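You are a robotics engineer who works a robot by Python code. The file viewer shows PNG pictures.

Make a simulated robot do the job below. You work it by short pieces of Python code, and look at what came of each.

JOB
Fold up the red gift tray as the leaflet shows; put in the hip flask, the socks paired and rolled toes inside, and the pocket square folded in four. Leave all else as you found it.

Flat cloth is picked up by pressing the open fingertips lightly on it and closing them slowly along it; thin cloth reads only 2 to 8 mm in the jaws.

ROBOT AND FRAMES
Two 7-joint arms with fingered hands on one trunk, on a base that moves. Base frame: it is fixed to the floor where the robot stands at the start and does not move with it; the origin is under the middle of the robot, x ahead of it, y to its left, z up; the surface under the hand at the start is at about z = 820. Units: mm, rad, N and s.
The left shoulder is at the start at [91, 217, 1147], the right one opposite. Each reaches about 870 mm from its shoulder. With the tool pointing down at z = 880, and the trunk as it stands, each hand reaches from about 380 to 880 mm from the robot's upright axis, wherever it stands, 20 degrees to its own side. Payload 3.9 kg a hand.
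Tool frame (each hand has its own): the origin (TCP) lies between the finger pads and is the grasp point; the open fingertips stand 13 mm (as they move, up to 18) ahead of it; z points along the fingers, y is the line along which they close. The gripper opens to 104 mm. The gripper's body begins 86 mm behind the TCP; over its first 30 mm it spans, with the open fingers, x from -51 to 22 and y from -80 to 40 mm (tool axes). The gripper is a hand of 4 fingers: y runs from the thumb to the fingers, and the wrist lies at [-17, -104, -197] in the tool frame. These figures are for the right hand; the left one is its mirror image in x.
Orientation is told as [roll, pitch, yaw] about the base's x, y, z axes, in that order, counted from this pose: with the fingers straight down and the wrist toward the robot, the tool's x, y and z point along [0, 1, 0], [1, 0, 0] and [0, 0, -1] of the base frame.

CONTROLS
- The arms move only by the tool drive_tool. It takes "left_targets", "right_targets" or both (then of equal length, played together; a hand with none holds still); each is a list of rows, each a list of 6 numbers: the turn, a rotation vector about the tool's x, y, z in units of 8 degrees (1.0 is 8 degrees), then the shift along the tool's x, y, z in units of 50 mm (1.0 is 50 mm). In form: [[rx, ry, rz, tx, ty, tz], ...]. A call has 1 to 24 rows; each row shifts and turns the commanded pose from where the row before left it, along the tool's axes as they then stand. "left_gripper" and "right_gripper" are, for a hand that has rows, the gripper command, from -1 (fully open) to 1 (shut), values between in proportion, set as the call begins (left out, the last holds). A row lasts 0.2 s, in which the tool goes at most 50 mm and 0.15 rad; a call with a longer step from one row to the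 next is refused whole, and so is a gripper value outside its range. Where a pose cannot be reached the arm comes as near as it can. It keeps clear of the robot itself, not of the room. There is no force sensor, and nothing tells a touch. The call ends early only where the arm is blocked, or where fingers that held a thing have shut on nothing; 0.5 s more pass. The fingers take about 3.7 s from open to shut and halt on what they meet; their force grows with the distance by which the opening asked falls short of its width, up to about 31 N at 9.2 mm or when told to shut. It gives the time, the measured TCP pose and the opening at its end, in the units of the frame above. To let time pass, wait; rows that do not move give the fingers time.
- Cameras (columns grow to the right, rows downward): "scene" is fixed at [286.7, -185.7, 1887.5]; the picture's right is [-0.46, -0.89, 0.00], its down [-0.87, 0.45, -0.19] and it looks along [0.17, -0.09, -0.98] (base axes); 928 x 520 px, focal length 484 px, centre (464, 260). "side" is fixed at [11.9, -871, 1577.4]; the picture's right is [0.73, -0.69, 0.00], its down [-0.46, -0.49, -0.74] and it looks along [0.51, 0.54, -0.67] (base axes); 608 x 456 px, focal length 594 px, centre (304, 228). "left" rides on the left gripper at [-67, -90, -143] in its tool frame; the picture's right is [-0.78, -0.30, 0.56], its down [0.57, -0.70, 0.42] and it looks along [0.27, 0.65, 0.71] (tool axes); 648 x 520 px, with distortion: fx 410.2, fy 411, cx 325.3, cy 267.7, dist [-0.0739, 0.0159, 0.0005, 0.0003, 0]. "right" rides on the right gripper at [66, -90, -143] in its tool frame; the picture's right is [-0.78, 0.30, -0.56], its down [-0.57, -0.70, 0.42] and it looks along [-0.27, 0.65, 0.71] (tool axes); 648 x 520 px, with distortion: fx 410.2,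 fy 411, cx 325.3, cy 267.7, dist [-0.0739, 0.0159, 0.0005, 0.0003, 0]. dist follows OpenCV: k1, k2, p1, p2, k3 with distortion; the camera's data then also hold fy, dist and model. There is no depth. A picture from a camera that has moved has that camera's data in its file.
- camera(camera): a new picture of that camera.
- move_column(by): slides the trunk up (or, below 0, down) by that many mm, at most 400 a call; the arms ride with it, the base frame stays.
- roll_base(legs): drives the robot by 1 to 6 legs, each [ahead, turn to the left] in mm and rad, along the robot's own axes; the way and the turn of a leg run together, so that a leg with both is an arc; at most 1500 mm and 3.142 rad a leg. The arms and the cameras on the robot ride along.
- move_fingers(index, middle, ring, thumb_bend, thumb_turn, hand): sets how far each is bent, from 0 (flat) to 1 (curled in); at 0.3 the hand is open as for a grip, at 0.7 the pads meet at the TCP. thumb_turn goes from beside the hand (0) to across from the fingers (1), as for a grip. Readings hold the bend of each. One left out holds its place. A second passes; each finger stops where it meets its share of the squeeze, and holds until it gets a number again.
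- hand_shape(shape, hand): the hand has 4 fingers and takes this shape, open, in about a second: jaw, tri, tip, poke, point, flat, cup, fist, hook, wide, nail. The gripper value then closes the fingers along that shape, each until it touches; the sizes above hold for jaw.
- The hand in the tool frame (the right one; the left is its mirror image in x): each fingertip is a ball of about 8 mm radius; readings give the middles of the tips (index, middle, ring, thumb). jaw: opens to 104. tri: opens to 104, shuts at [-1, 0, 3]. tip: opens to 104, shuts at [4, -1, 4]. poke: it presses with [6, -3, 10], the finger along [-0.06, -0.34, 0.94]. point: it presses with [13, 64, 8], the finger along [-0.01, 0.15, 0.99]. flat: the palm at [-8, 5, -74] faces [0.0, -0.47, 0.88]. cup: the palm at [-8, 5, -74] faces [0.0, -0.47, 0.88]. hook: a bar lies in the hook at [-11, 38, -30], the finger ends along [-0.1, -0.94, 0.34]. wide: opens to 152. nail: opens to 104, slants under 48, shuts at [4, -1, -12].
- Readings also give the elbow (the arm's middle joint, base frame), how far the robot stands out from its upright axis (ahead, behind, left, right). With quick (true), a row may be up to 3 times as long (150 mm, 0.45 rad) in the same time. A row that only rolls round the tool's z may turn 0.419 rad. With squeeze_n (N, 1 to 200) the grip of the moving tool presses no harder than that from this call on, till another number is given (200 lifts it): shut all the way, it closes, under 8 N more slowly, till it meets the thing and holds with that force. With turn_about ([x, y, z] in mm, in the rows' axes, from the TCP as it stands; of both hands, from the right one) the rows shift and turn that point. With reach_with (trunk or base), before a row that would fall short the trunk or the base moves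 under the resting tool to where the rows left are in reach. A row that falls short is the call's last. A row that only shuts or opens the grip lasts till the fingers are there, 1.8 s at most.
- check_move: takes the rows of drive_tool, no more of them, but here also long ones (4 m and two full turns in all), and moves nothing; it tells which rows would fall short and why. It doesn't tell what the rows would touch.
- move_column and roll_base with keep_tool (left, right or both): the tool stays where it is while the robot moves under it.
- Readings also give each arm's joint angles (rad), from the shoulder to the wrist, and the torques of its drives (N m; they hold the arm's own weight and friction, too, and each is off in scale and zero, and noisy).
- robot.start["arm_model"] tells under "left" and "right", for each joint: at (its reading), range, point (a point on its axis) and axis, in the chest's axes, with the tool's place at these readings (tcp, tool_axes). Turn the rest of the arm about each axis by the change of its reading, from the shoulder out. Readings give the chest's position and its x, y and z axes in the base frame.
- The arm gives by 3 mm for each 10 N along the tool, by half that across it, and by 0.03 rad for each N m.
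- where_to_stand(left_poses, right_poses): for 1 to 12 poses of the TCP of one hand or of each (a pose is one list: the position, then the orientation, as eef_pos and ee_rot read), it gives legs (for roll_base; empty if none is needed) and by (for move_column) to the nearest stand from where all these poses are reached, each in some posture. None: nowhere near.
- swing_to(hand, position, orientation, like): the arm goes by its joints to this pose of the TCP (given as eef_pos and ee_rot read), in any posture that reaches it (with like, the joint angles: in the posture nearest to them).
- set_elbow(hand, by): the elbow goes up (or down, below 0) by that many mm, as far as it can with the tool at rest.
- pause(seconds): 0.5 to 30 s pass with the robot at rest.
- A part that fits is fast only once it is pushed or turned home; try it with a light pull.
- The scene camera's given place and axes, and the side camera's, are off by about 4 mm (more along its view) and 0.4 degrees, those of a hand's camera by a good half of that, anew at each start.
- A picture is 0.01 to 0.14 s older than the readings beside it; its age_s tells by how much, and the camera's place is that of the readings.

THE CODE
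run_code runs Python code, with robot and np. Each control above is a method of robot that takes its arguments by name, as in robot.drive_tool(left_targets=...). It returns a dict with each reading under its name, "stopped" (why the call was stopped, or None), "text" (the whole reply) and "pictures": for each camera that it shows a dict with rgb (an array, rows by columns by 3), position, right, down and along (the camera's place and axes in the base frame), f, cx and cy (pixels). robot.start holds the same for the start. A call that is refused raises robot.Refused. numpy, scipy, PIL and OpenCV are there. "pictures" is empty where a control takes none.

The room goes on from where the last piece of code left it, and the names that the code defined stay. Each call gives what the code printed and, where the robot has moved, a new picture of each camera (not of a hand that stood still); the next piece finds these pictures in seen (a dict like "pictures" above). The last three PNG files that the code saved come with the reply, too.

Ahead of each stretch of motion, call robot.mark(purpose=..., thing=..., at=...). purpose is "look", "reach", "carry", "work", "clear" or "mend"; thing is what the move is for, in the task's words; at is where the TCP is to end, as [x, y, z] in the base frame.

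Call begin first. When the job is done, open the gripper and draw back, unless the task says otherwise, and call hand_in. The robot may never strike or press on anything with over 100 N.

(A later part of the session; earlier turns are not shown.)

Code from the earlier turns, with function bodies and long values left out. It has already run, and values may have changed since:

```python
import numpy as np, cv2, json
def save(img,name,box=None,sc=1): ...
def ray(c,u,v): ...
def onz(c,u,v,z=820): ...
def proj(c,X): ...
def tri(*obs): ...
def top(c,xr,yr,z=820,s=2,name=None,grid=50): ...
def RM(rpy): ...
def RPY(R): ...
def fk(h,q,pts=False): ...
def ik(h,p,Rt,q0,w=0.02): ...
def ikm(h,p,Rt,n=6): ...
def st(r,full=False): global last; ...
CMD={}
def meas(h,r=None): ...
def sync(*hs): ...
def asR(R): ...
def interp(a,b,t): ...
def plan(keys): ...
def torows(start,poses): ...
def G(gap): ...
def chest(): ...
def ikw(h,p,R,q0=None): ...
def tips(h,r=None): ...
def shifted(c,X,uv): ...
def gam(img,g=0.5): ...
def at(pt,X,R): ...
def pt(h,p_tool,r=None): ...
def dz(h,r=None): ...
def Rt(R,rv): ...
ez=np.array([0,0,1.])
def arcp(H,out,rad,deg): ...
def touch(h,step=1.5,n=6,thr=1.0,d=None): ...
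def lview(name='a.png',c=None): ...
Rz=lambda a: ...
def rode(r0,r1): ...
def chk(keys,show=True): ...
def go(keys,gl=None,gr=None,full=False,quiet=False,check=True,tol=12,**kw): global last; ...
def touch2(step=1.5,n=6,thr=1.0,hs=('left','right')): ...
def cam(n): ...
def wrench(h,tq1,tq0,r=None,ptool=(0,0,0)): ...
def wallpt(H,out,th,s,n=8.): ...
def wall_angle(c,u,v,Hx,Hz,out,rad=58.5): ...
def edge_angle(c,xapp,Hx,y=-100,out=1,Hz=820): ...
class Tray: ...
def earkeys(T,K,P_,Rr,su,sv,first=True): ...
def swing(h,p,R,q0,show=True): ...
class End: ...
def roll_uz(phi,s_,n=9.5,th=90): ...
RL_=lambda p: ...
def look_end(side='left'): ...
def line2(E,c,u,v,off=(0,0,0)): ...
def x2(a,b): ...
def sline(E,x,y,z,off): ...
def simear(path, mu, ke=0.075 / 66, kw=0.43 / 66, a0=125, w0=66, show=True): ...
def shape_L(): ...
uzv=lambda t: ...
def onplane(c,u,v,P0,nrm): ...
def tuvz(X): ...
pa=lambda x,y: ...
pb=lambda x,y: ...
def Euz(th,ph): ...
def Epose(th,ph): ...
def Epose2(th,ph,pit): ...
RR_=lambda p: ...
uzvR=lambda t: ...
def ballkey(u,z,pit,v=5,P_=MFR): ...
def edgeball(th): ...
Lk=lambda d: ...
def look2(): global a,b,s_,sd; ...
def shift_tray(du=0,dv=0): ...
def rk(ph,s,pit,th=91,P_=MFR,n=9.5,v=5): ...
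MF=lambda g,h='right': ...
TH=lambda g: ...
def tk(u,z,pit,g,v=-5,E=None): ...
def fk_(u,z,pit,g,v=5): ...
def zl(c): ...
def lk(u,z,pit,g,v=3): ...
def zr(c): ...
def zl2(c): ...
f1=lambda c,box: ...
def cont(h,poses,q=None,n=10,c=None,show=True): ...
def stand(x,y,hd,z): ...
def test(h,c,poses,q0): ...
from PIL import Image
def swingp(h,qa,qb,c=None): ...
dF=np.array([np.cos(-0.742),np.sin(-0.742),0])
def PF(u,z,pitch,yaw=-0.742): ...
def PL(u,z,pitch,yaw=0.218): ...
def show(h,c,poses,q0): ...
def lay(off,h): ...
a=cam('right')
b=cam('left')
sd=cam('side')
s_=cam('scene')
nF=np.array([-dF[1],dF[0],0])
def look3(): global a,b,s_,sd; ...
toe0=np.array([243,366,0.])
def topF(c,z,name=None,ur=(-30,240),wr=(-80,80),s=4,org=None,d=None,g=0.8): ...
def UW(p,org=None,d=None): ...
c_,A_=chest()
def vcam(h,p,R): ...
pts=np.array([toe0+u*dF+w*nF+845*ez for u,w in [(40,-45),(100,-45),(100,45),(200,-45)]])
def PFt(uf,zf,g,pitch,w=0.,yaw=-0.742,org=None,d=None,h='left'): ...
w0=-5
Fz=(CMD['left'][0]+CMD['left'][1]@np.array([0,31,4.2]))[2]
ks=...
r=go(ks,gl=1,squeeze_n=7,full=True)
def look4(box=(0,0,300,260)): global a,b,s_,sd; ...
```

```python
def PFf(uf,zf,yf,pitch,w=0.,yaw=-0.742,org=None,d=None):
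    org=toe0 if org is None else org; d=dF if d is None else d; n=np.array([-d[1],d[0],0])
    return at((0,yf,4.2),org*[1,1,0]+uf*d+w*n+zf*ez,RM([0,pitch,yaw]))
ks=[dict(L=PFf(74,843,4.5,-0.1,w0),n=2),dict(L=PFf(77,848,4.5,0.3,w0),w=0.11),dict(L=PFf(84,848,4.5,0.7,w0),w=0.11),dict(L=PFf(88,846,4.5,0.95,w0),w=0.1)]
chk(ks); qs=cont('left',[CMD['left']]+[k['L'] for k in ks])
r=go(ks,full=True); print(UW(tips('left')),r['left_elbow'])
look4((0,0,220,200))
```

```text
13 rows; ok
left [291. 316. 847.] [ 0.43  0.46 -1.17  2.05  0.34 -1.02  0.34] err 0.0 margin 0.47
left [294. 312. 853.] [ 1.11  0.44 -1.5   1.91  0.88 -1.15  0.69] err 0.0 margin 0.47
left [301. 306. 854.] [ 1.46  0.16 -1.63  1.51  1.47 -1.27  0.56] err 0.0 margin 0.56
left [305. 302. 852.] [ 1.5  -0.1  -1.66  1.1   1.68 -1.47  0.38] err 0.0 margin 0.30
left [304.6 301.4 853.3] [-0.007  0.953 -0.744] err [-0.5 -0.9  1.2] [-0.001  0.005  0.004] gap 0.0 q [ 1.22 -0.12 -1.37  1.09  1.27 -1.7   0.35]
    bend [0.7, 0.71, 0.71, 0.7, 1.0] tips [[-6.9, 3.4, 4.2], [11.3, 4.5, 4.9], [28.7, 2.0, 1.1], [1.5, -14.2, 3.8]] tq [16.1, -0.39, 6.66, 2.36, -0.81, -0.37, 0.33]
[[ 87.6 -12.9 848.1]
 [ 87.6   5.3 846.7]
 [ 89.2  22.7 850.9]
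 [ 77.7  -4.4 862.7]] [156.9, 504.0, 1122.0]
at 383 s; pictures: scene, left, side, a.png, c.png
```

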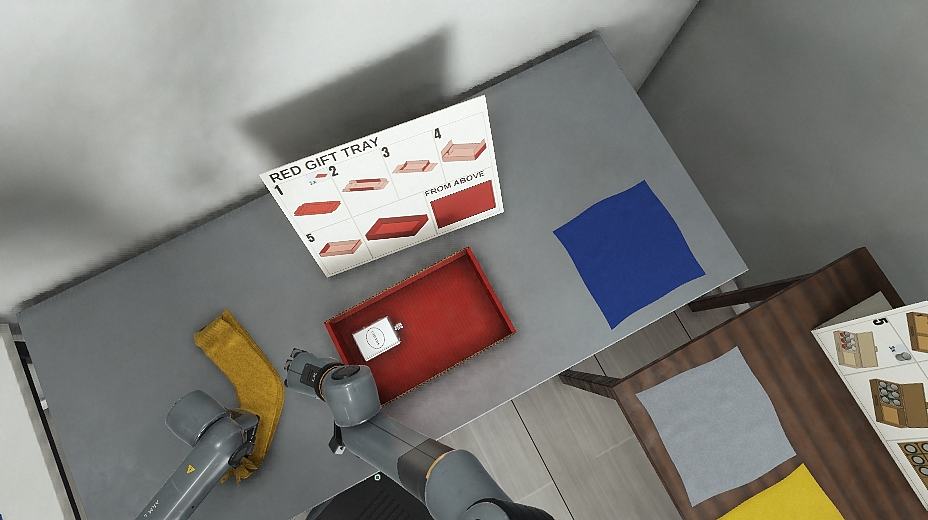

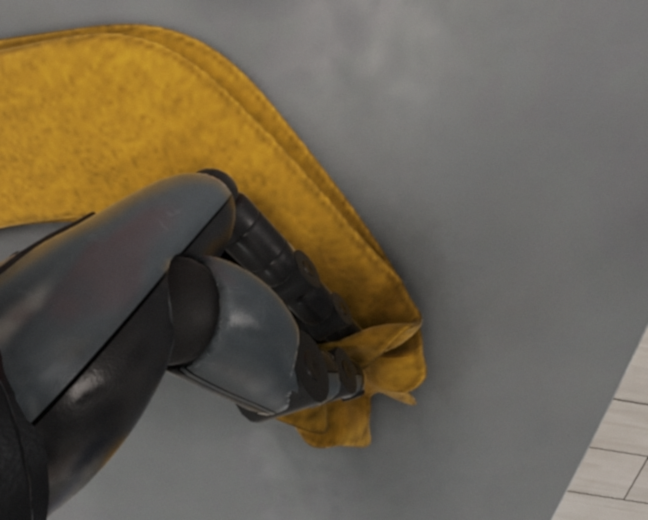

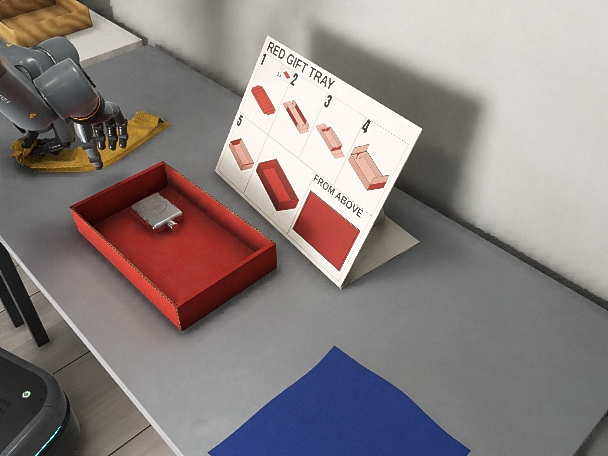

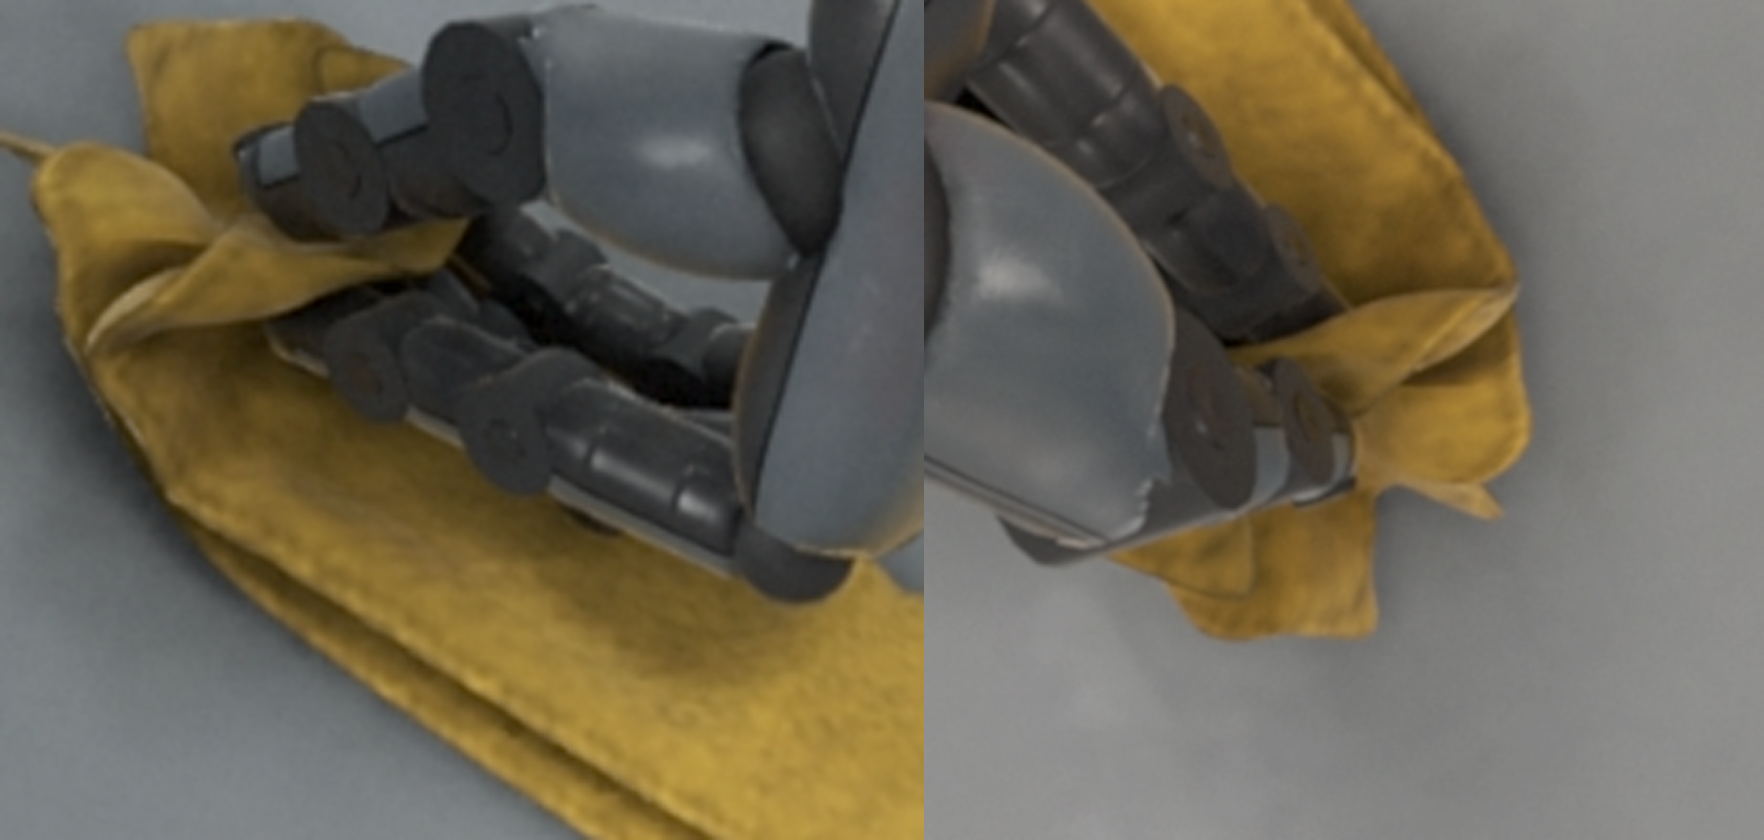

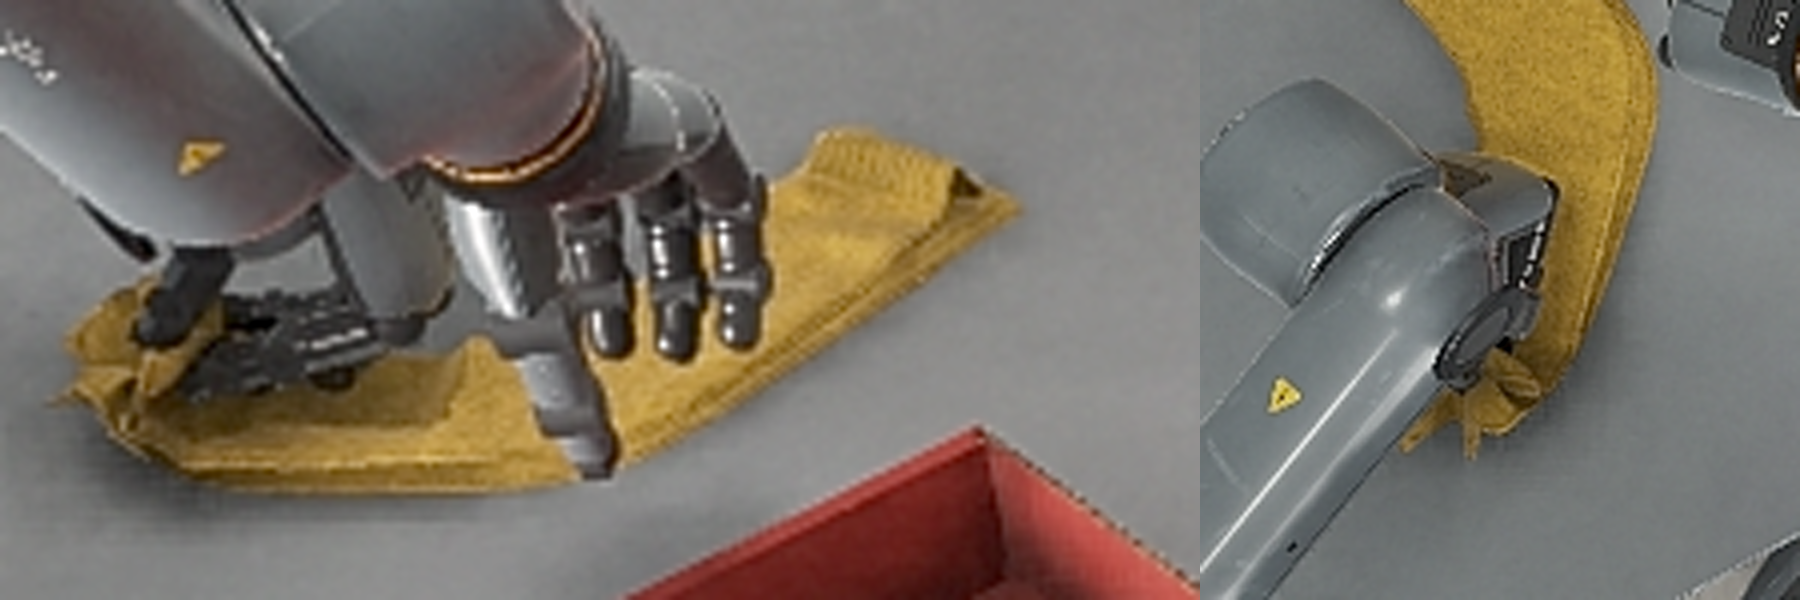

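```python
ks=[dict(L=PFf(104,857,4.5,0.88,w0+1),v=8),dict(L=PFf(124,857,4.5,0.84,w0+1),v=8),dict(L=PFf(136,848,4.5,0.82,w0+1),v=7)]
chk(ks)
r=go(ks,full=True); print(UW(tips('left')),r['left_elbow'])
look4((0,0,260,230))
```

```text
9 rows; ok
left [340.6 270.9 855.6] [ 0.002  0.819 -0.74 ] err [ 0.1 -0.2  1.4] [ 0.    -0.002  0.001] gap 0.0 q [ 1.43 -0.18 -1.52  0.96  1.5  -1.46  0.32]
    bend [0.7, 0.71, 0.71, 0.7, 1.0] tips [[-6.9, 3.4, 4.2], [11.3, 4.5, 4.9], [28.7, 2.0, 1.1], [1.5, -14.2, 3.8]] tq [16.6, 0.92, 6.34, 0.07, -0.88, -0.1, 0.23]
[[135.5 -11.1 850.2]
 [135.7   7.2 849. ]
 [136.7  24.6 853.4]
 [123.7  -2.7 863.4]] [170.1, 478.0, 1167.0]
at 387 s; pictures: scene, left, side, a.png, c.png
```

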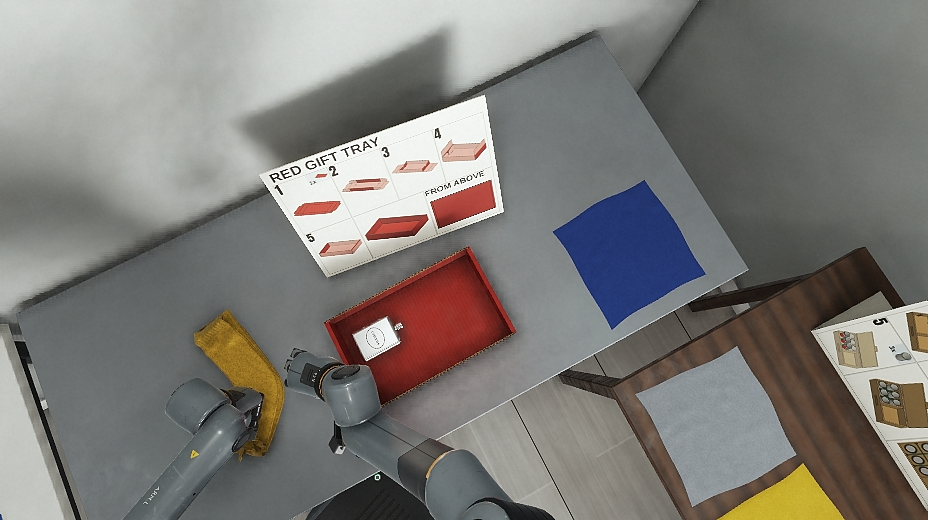

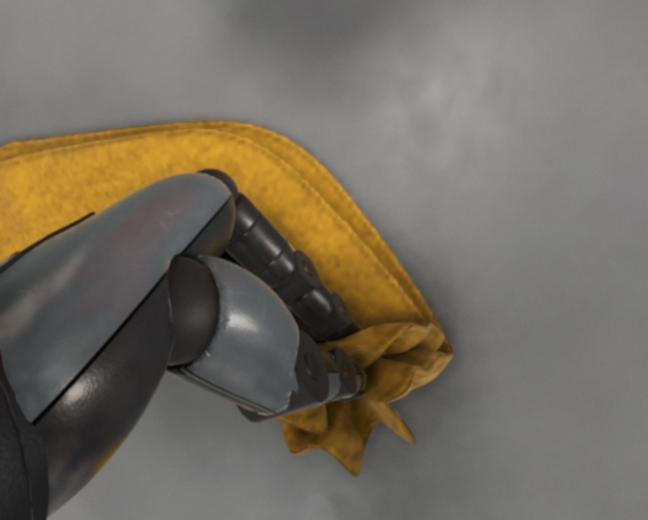

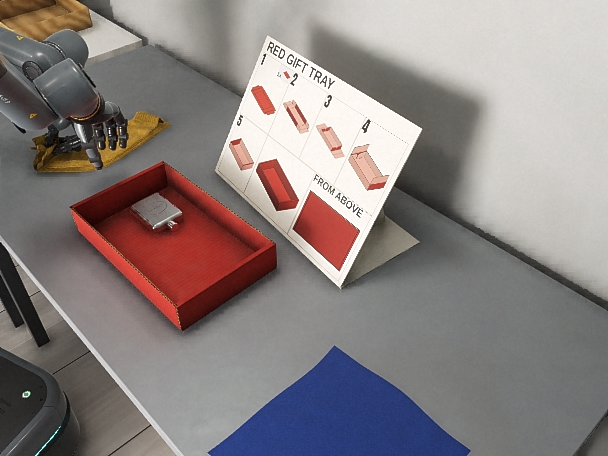

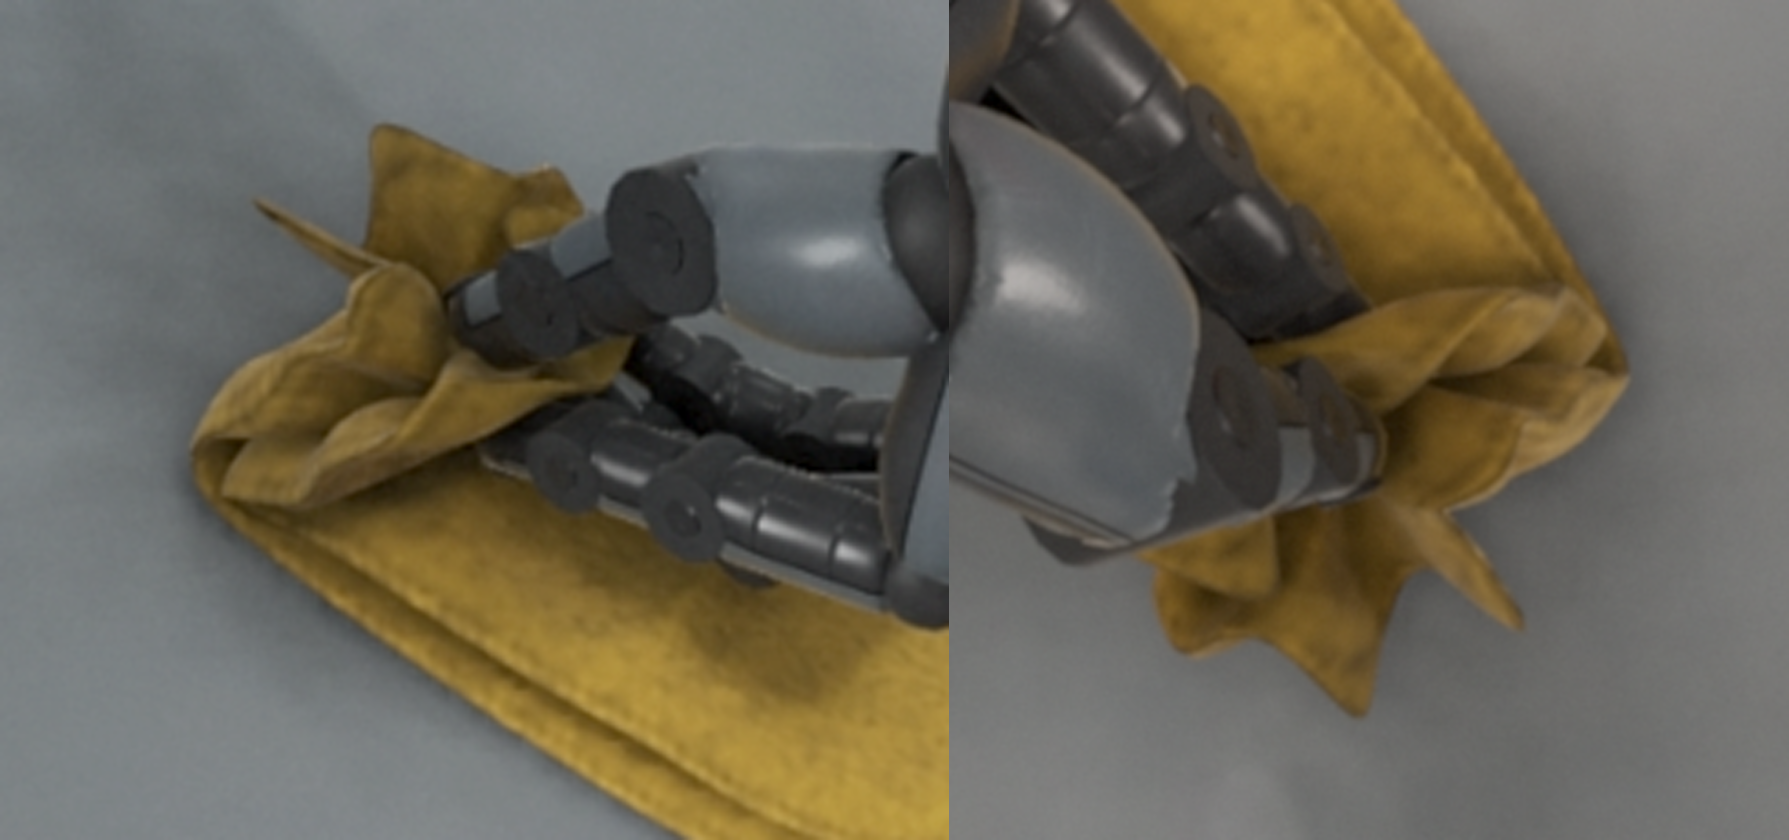

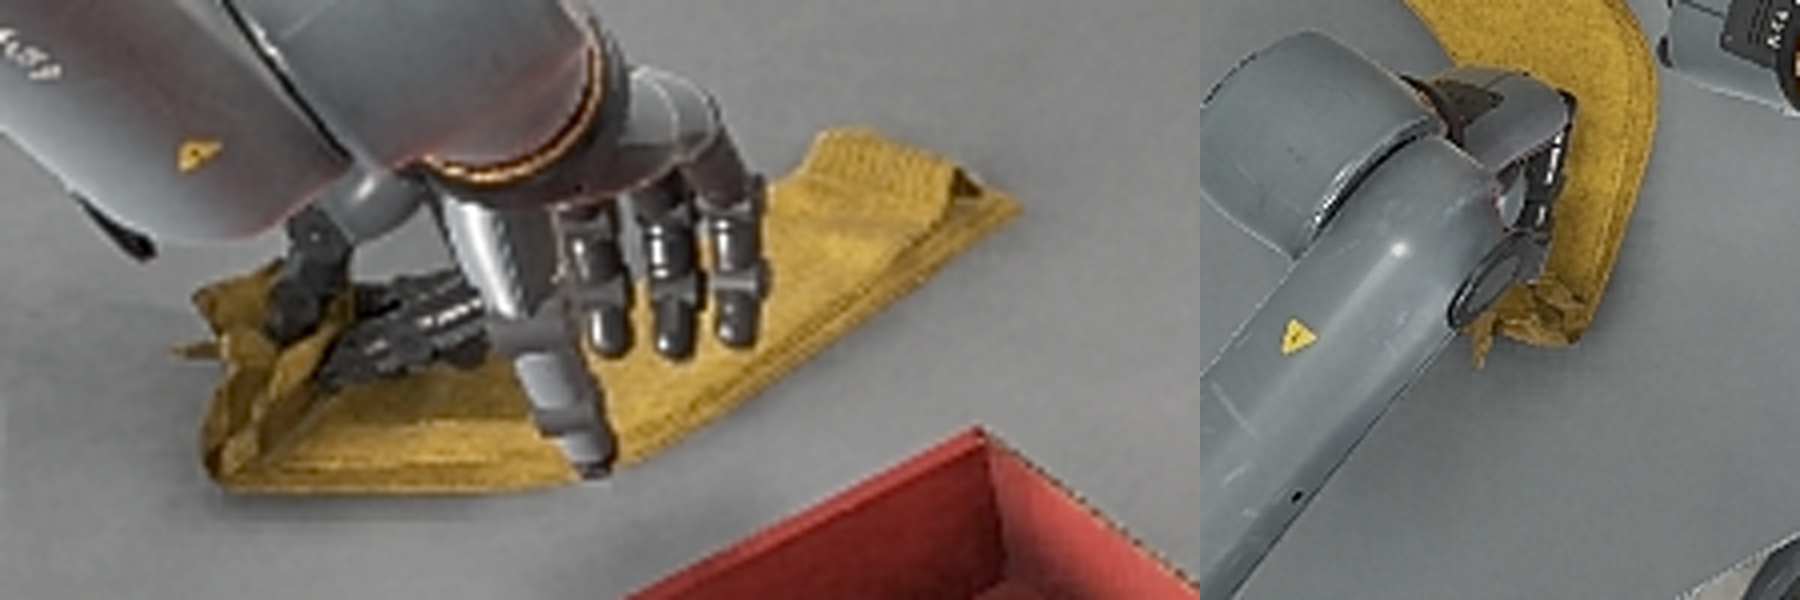

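```python
def T2(pa,pb): 
    X,e=tri((a,*pa),(b,*pb)); return UW(X),e
print('horn1',T2((69.9,54.8),(414,444))); print('horn2',T2((103.5,34.5),(358.6,475.4))); print('foldR',T2((52.6,127),(452.5,354)))
print('shoulderL',T2((152,46),(296,453)))
print(UW(onz(a,*proj(a,tips('left')[3]),863.4)), proj(a,tips('left')).round(0))
```

```text
horn1 (array([ 91. , -15.6, 875.6]), [0.2, 0.2])
horn2 (array([ 95.9,   6.8, 885. ]), [0.1, 0.1])
foldR (array([103.3, -44.6, 845.7]), [2.1, 2.1])
shoulderL (array([122.1,  15.1, 894.7]), [0.9, 0.9])
[123.7  -2.7 863.4] [[129. 125.]
 [145. 114.]
 [161. 100.]
 [126.  94.]]
at 387 s; pictures: none, as the robot has not moved
```

```python
r=go([dict(L=PFf(148,844,4.5,0.74,w0+1),v=6)],quiet=True)
ks=[dict(L=PFf(149,844,4.5,0.72,w0+1),n=1),dict(L=PFf(166,842,14,0.55,w0+1),n=3),dict(L=PFf(186,843,27,0.35,w0+1),n=4),dict(L=PFf(188,880,29,0.2,w0+1),n=3),dict(L=PFf(170,925,29,-0.05,w0+1),n=3)]
r=go(ks,gl=G(45),squeeze_n=200,full=True); print(UW(tips('left')),r['left_elbow'])
look4((0,0,260,230))
```

```text
left [343.6 267.4 929.3] [-0.005 -0.051 -0.737] err [-0.5 -0.5  1.6] [-0.004  0.003  0.005] gap 43.7 q [ 1.23  0.5  -1.51  1.98  0.68 -0.88  0.89]
    bend [0.52, 0.52, 0.53, 0.54, 1.0] tips [[-9.9, 30.7, 3.8], [10.6, 31.2, 4.2], [31.8, 30.5, -0.6], [-0.1, -30.0, 3.7]] tq [16.65, 1.68, 9.17, 2.56, -1.14, 0.39, 0.28]
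[[171.7 -14.5 927.1]
 [172.1   6.  926.6]
 [171.   27.3 931.3]
 [111.   -5.  924.1]] [131.0, 676.9, 1160.0]
at 391 s; pictures: scene, left, side, a.png, c.png
```

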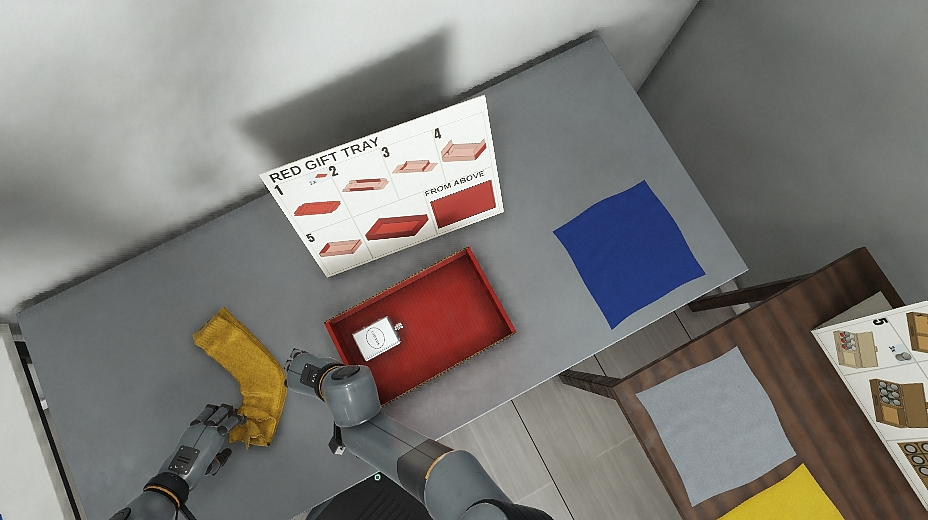

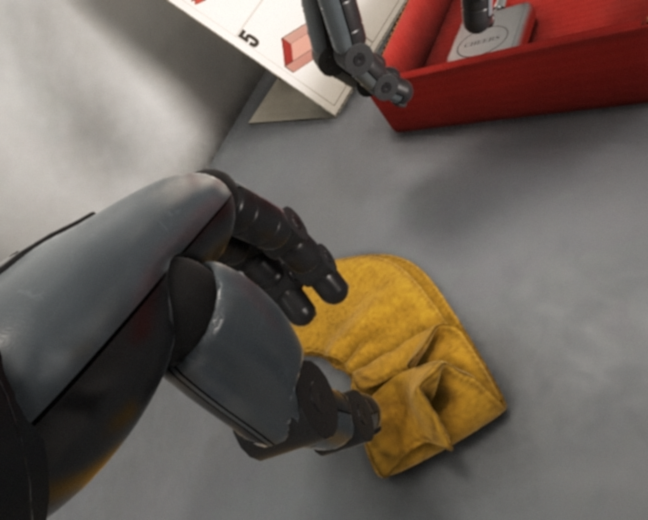

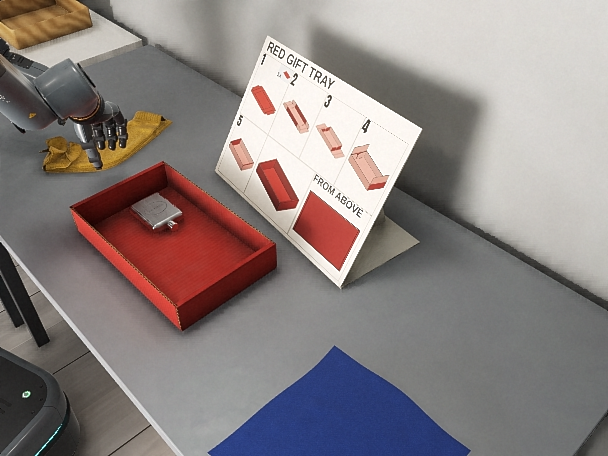

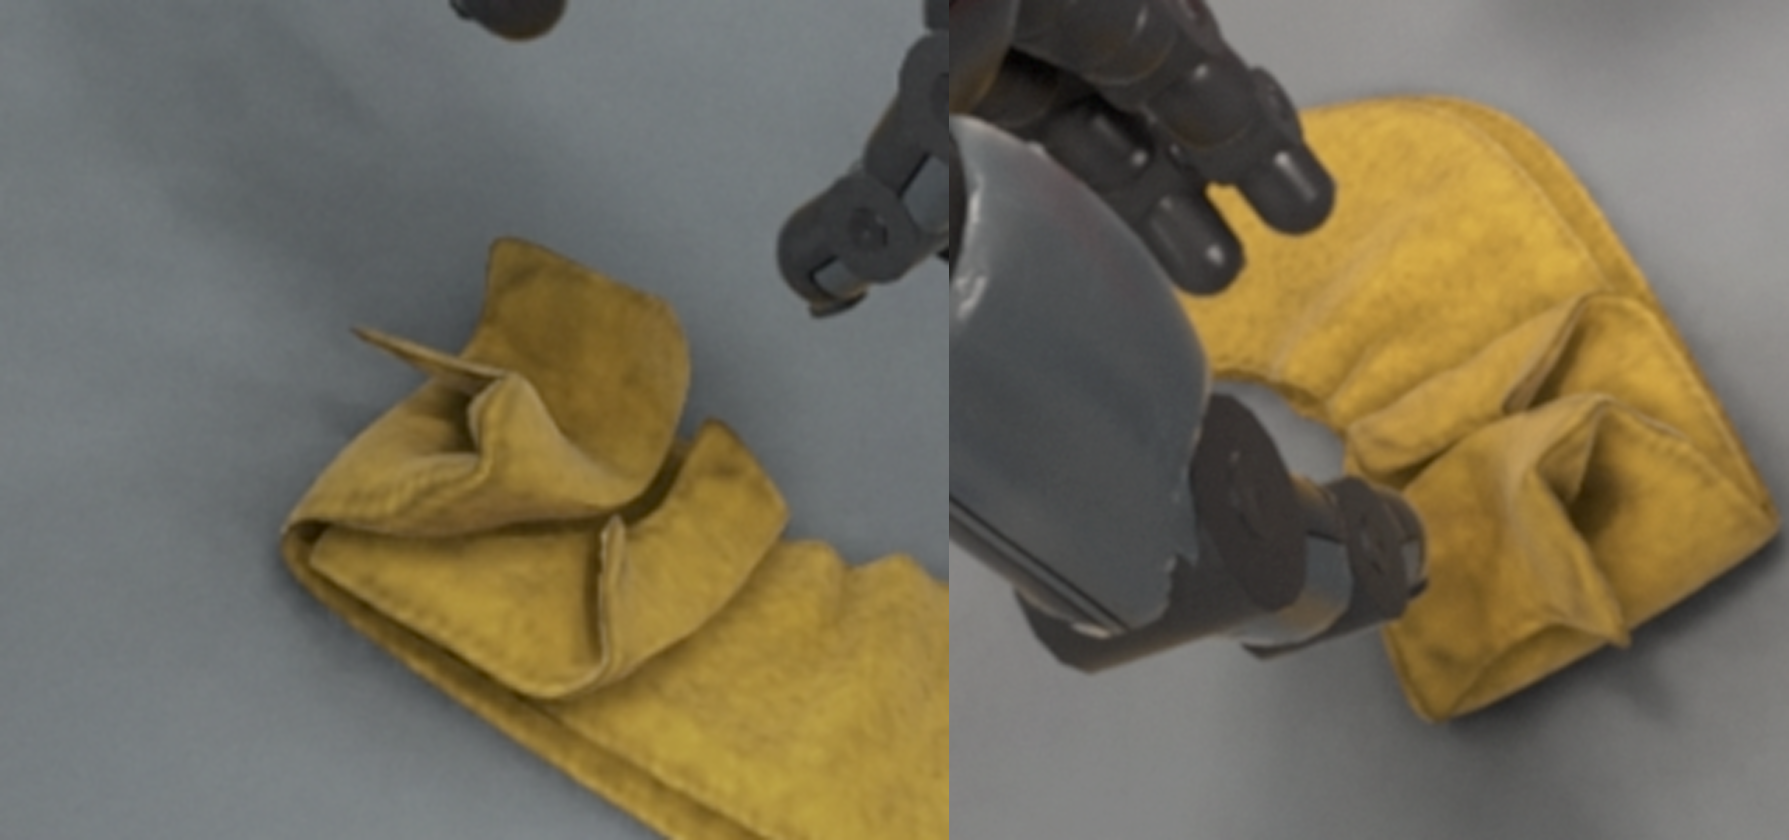

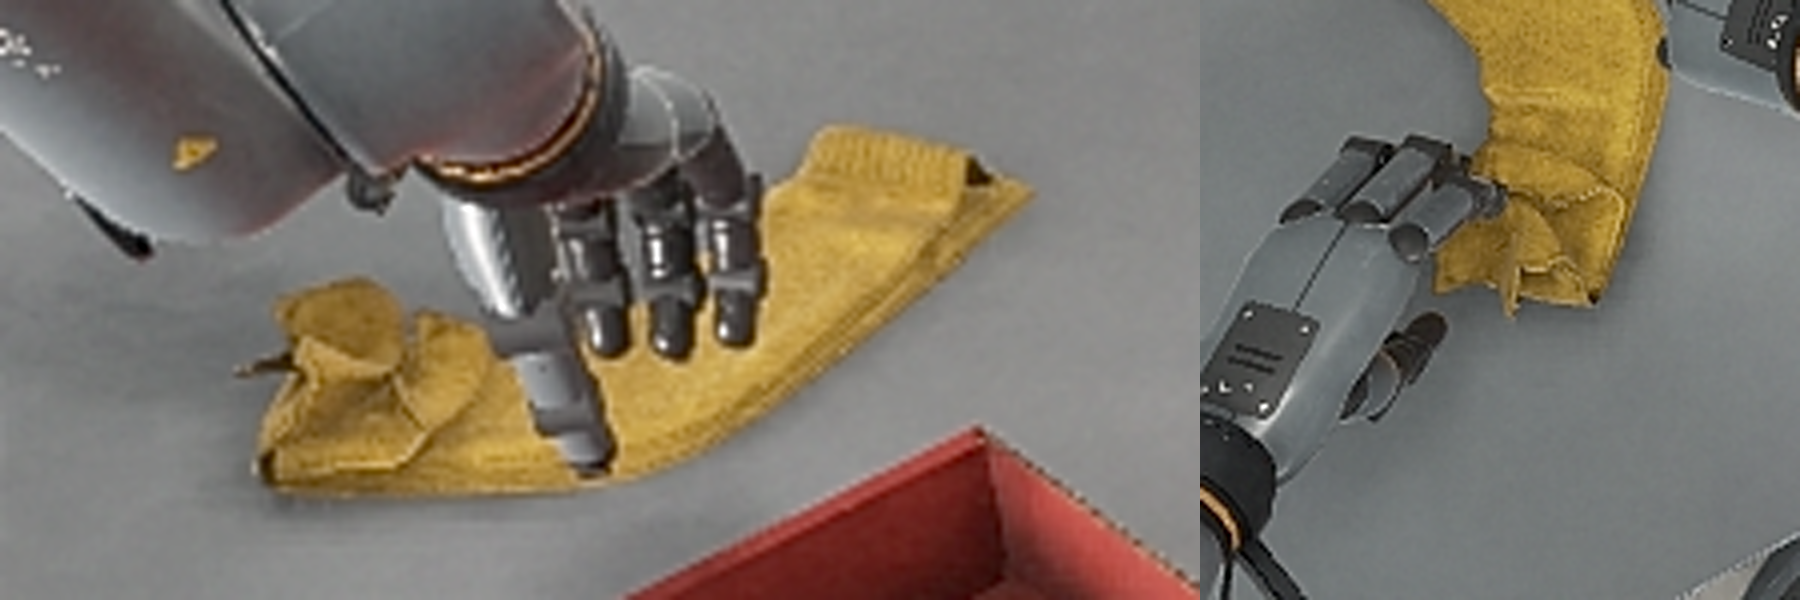

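```python
ra=lambda u,v,k=3.652:(u/k-0.5,v/k-0.5); lb=lambda u,v:((u-949)/2.8+210-0.5,v/2.8+220-0.5)
print('A horn1',T2(ra(355,328),lb(1630,645))); print('fold R',T2(ra(284,545),lb(1780,525))); print('B right corner',T2(ra(560,695),lb(1650,305)))
print('B horn',T2(ra(615,518),lb(1590,295))); print('A shoulderR',T2(ra(500,385),lb(1600,398)))
Image.fromarray(np.hstack([topF(b,828,ur=(60,300)),topF(s_,832,org=toe0+[14,3,0],ur=(60,300)),topF(a,829,ur=(60,300))])).save('a.png')
top(s_,(280,700),(120,400),z=828,s=2.5,name='b.png')
```

```text
A horn1 (array([104.6, -12.5, 856.3]), [4.9, 4.9])
fold R (array([117.1, -43.7, 833.6]), [4.8, 4.8])
B right corner (array([169.2, -43.5, 840.4]), [7.0, 7.0])
B horn (array([161.7, -36.5, 875.6]), [9.9, 9.9])
A shoulderR (array([137.4, -31.7, 882.5]), [7.5, 7.5])
at 391 s; pictures: a.png, b.png
```

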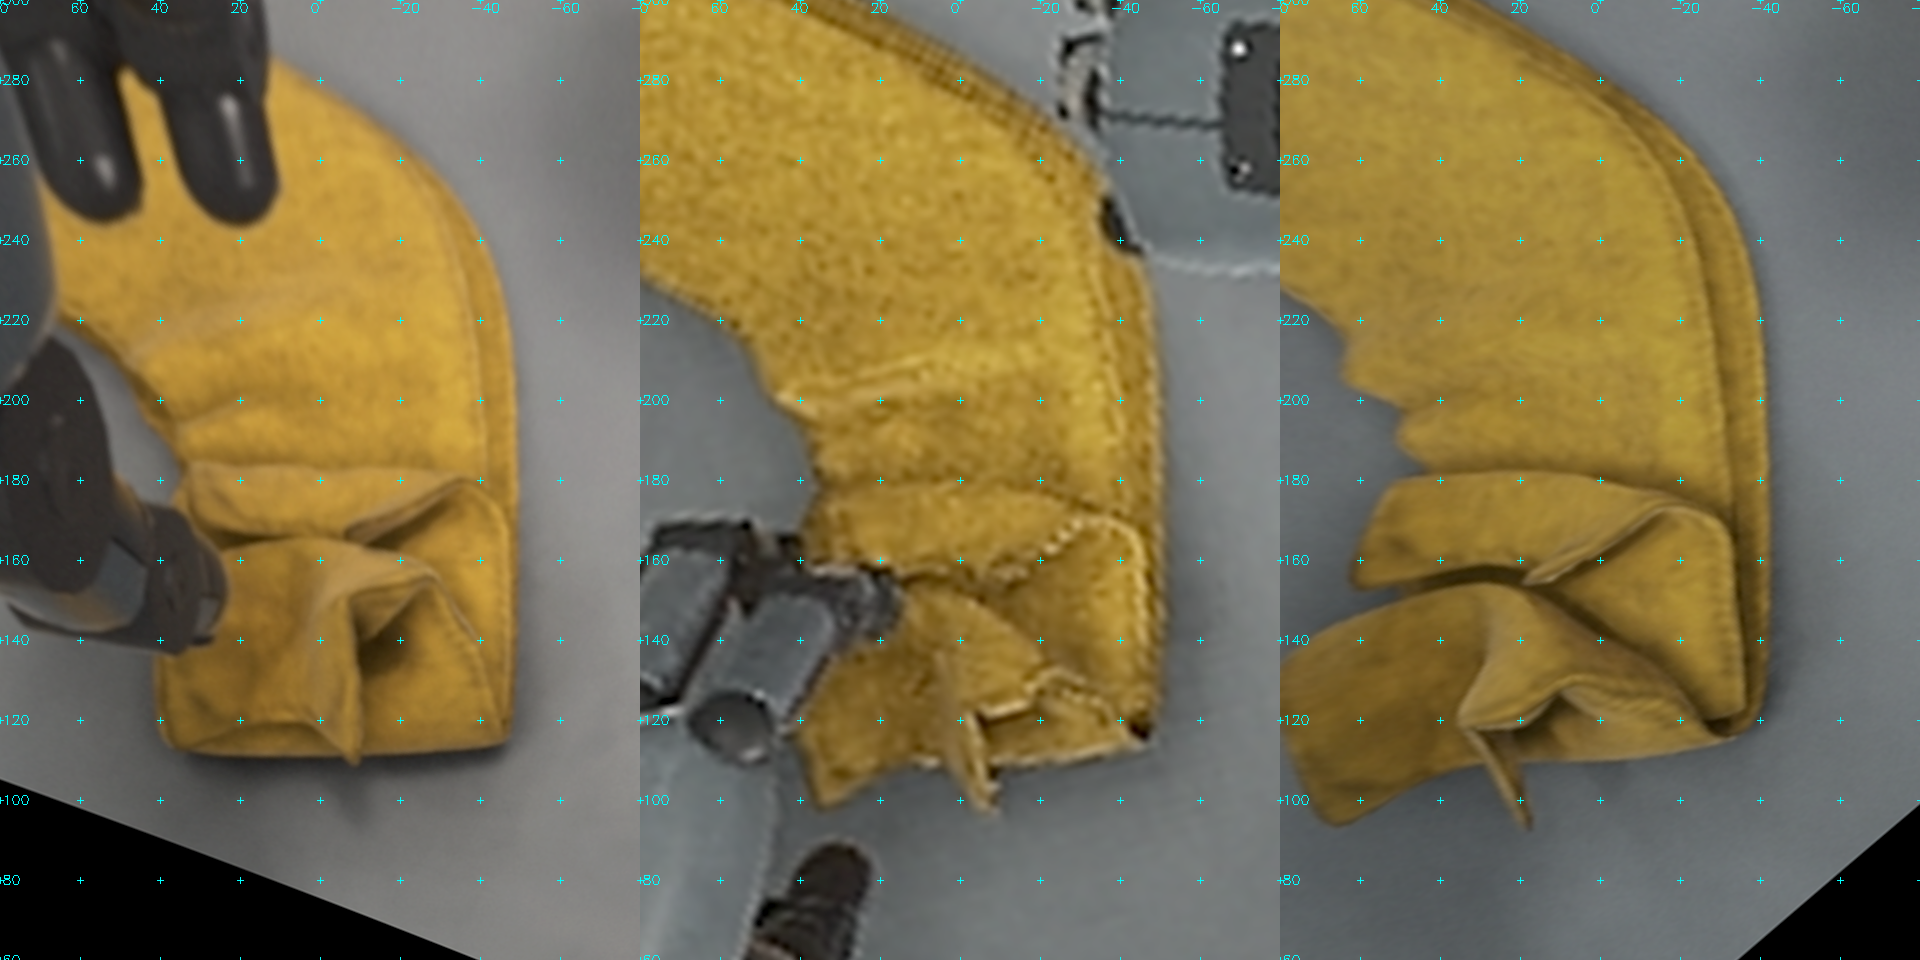

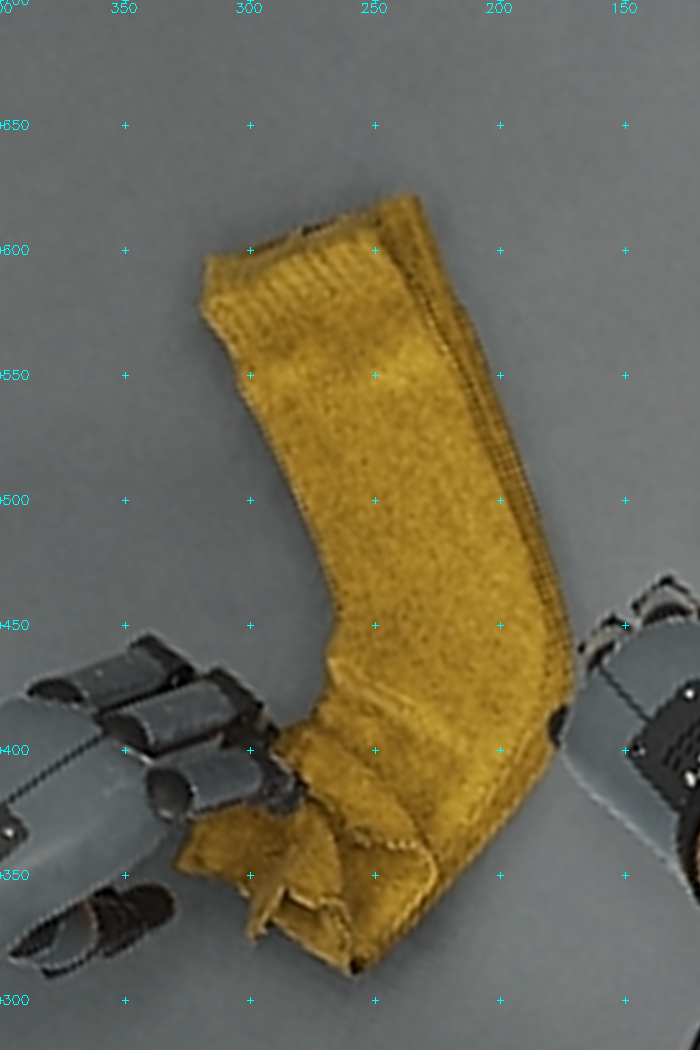

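```python
w0=-6
ks=[dict(L=PFt(115,915,25,-0.25,w0),n=3),dict(L=PFt(84,888,14,-0.42,w0),n=3),dict(L=PFt(84,860,12,-0.45,w0),n=3)]
r=go(ks,gl=G(13),full=True); print(UW(tips('left')))
g=r['left_finger_gap']
ks=[dict(L=PFt(112,861,g,-0.42,w0),v=8),dict(L=PFt(146,859,g,-0.36,w0),v=7)]
r=go(ks,full=True); print(UW(tips('left')),r['left_elbow'])
look4((0,0,260,230))
```

```text
left [291.2 313.  859.7] [ 0.002 -0.449 -0.742] err [ 0.3 -1.   1.6] [ 0.002 -0.     0.001] gap 12.0 q [ 0.56  0.72 -1.43  2.02 -0.22 -0.46  1.  ]
    bend [0.65, 0.65, 0.65, 0.66, 1.0] tips [[-7.7, 13.9, 4.2], [11.6, 14.7, 4.0], [30.8, 14.5, 0.0], [-0.4, -15.3, 2.7]] tq [12.24, -0.24, 5.96, 5.81, -0.87, 0.38, 0.33]
[[ 85.7 -14.2 861.9]
 [ 86.4   5.1 862.5]
 [ 84.4  24.3 866. ]
 [ 58.7  -6.9 850.6]]
left [338.  271.1 859.1] [ 0.    -0.361 -0.742] err [ 1.5 -1.   0.7] [-0.001 -0.001  0.   ] gap 12.0 q [ 0.79  0.54 -1.5   1.87 -0.   -0.56  1.  ]
    bend [0.65, 0.65, 0.65, 0.66, 1.0] tips [[-7.7, 13.9, 4.2], [11.6, 14.7, 4.0], [30.8, 14.5, 0.0], [-0.4, -15.3, 2.7]] tq [13.5, -1.2, 7.71, 5.15, -1.12, 0.56, 0.37]
[[148.7 -13.5 860.1]
 [149.3   5.8 860.6]
 [147.7  25.  864.2]
 [120.8  -6.2 851.2]] [48.9, 691.9, 1054.1]
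at 396 s; pictures: scene, left, side, a.png, c.png
```

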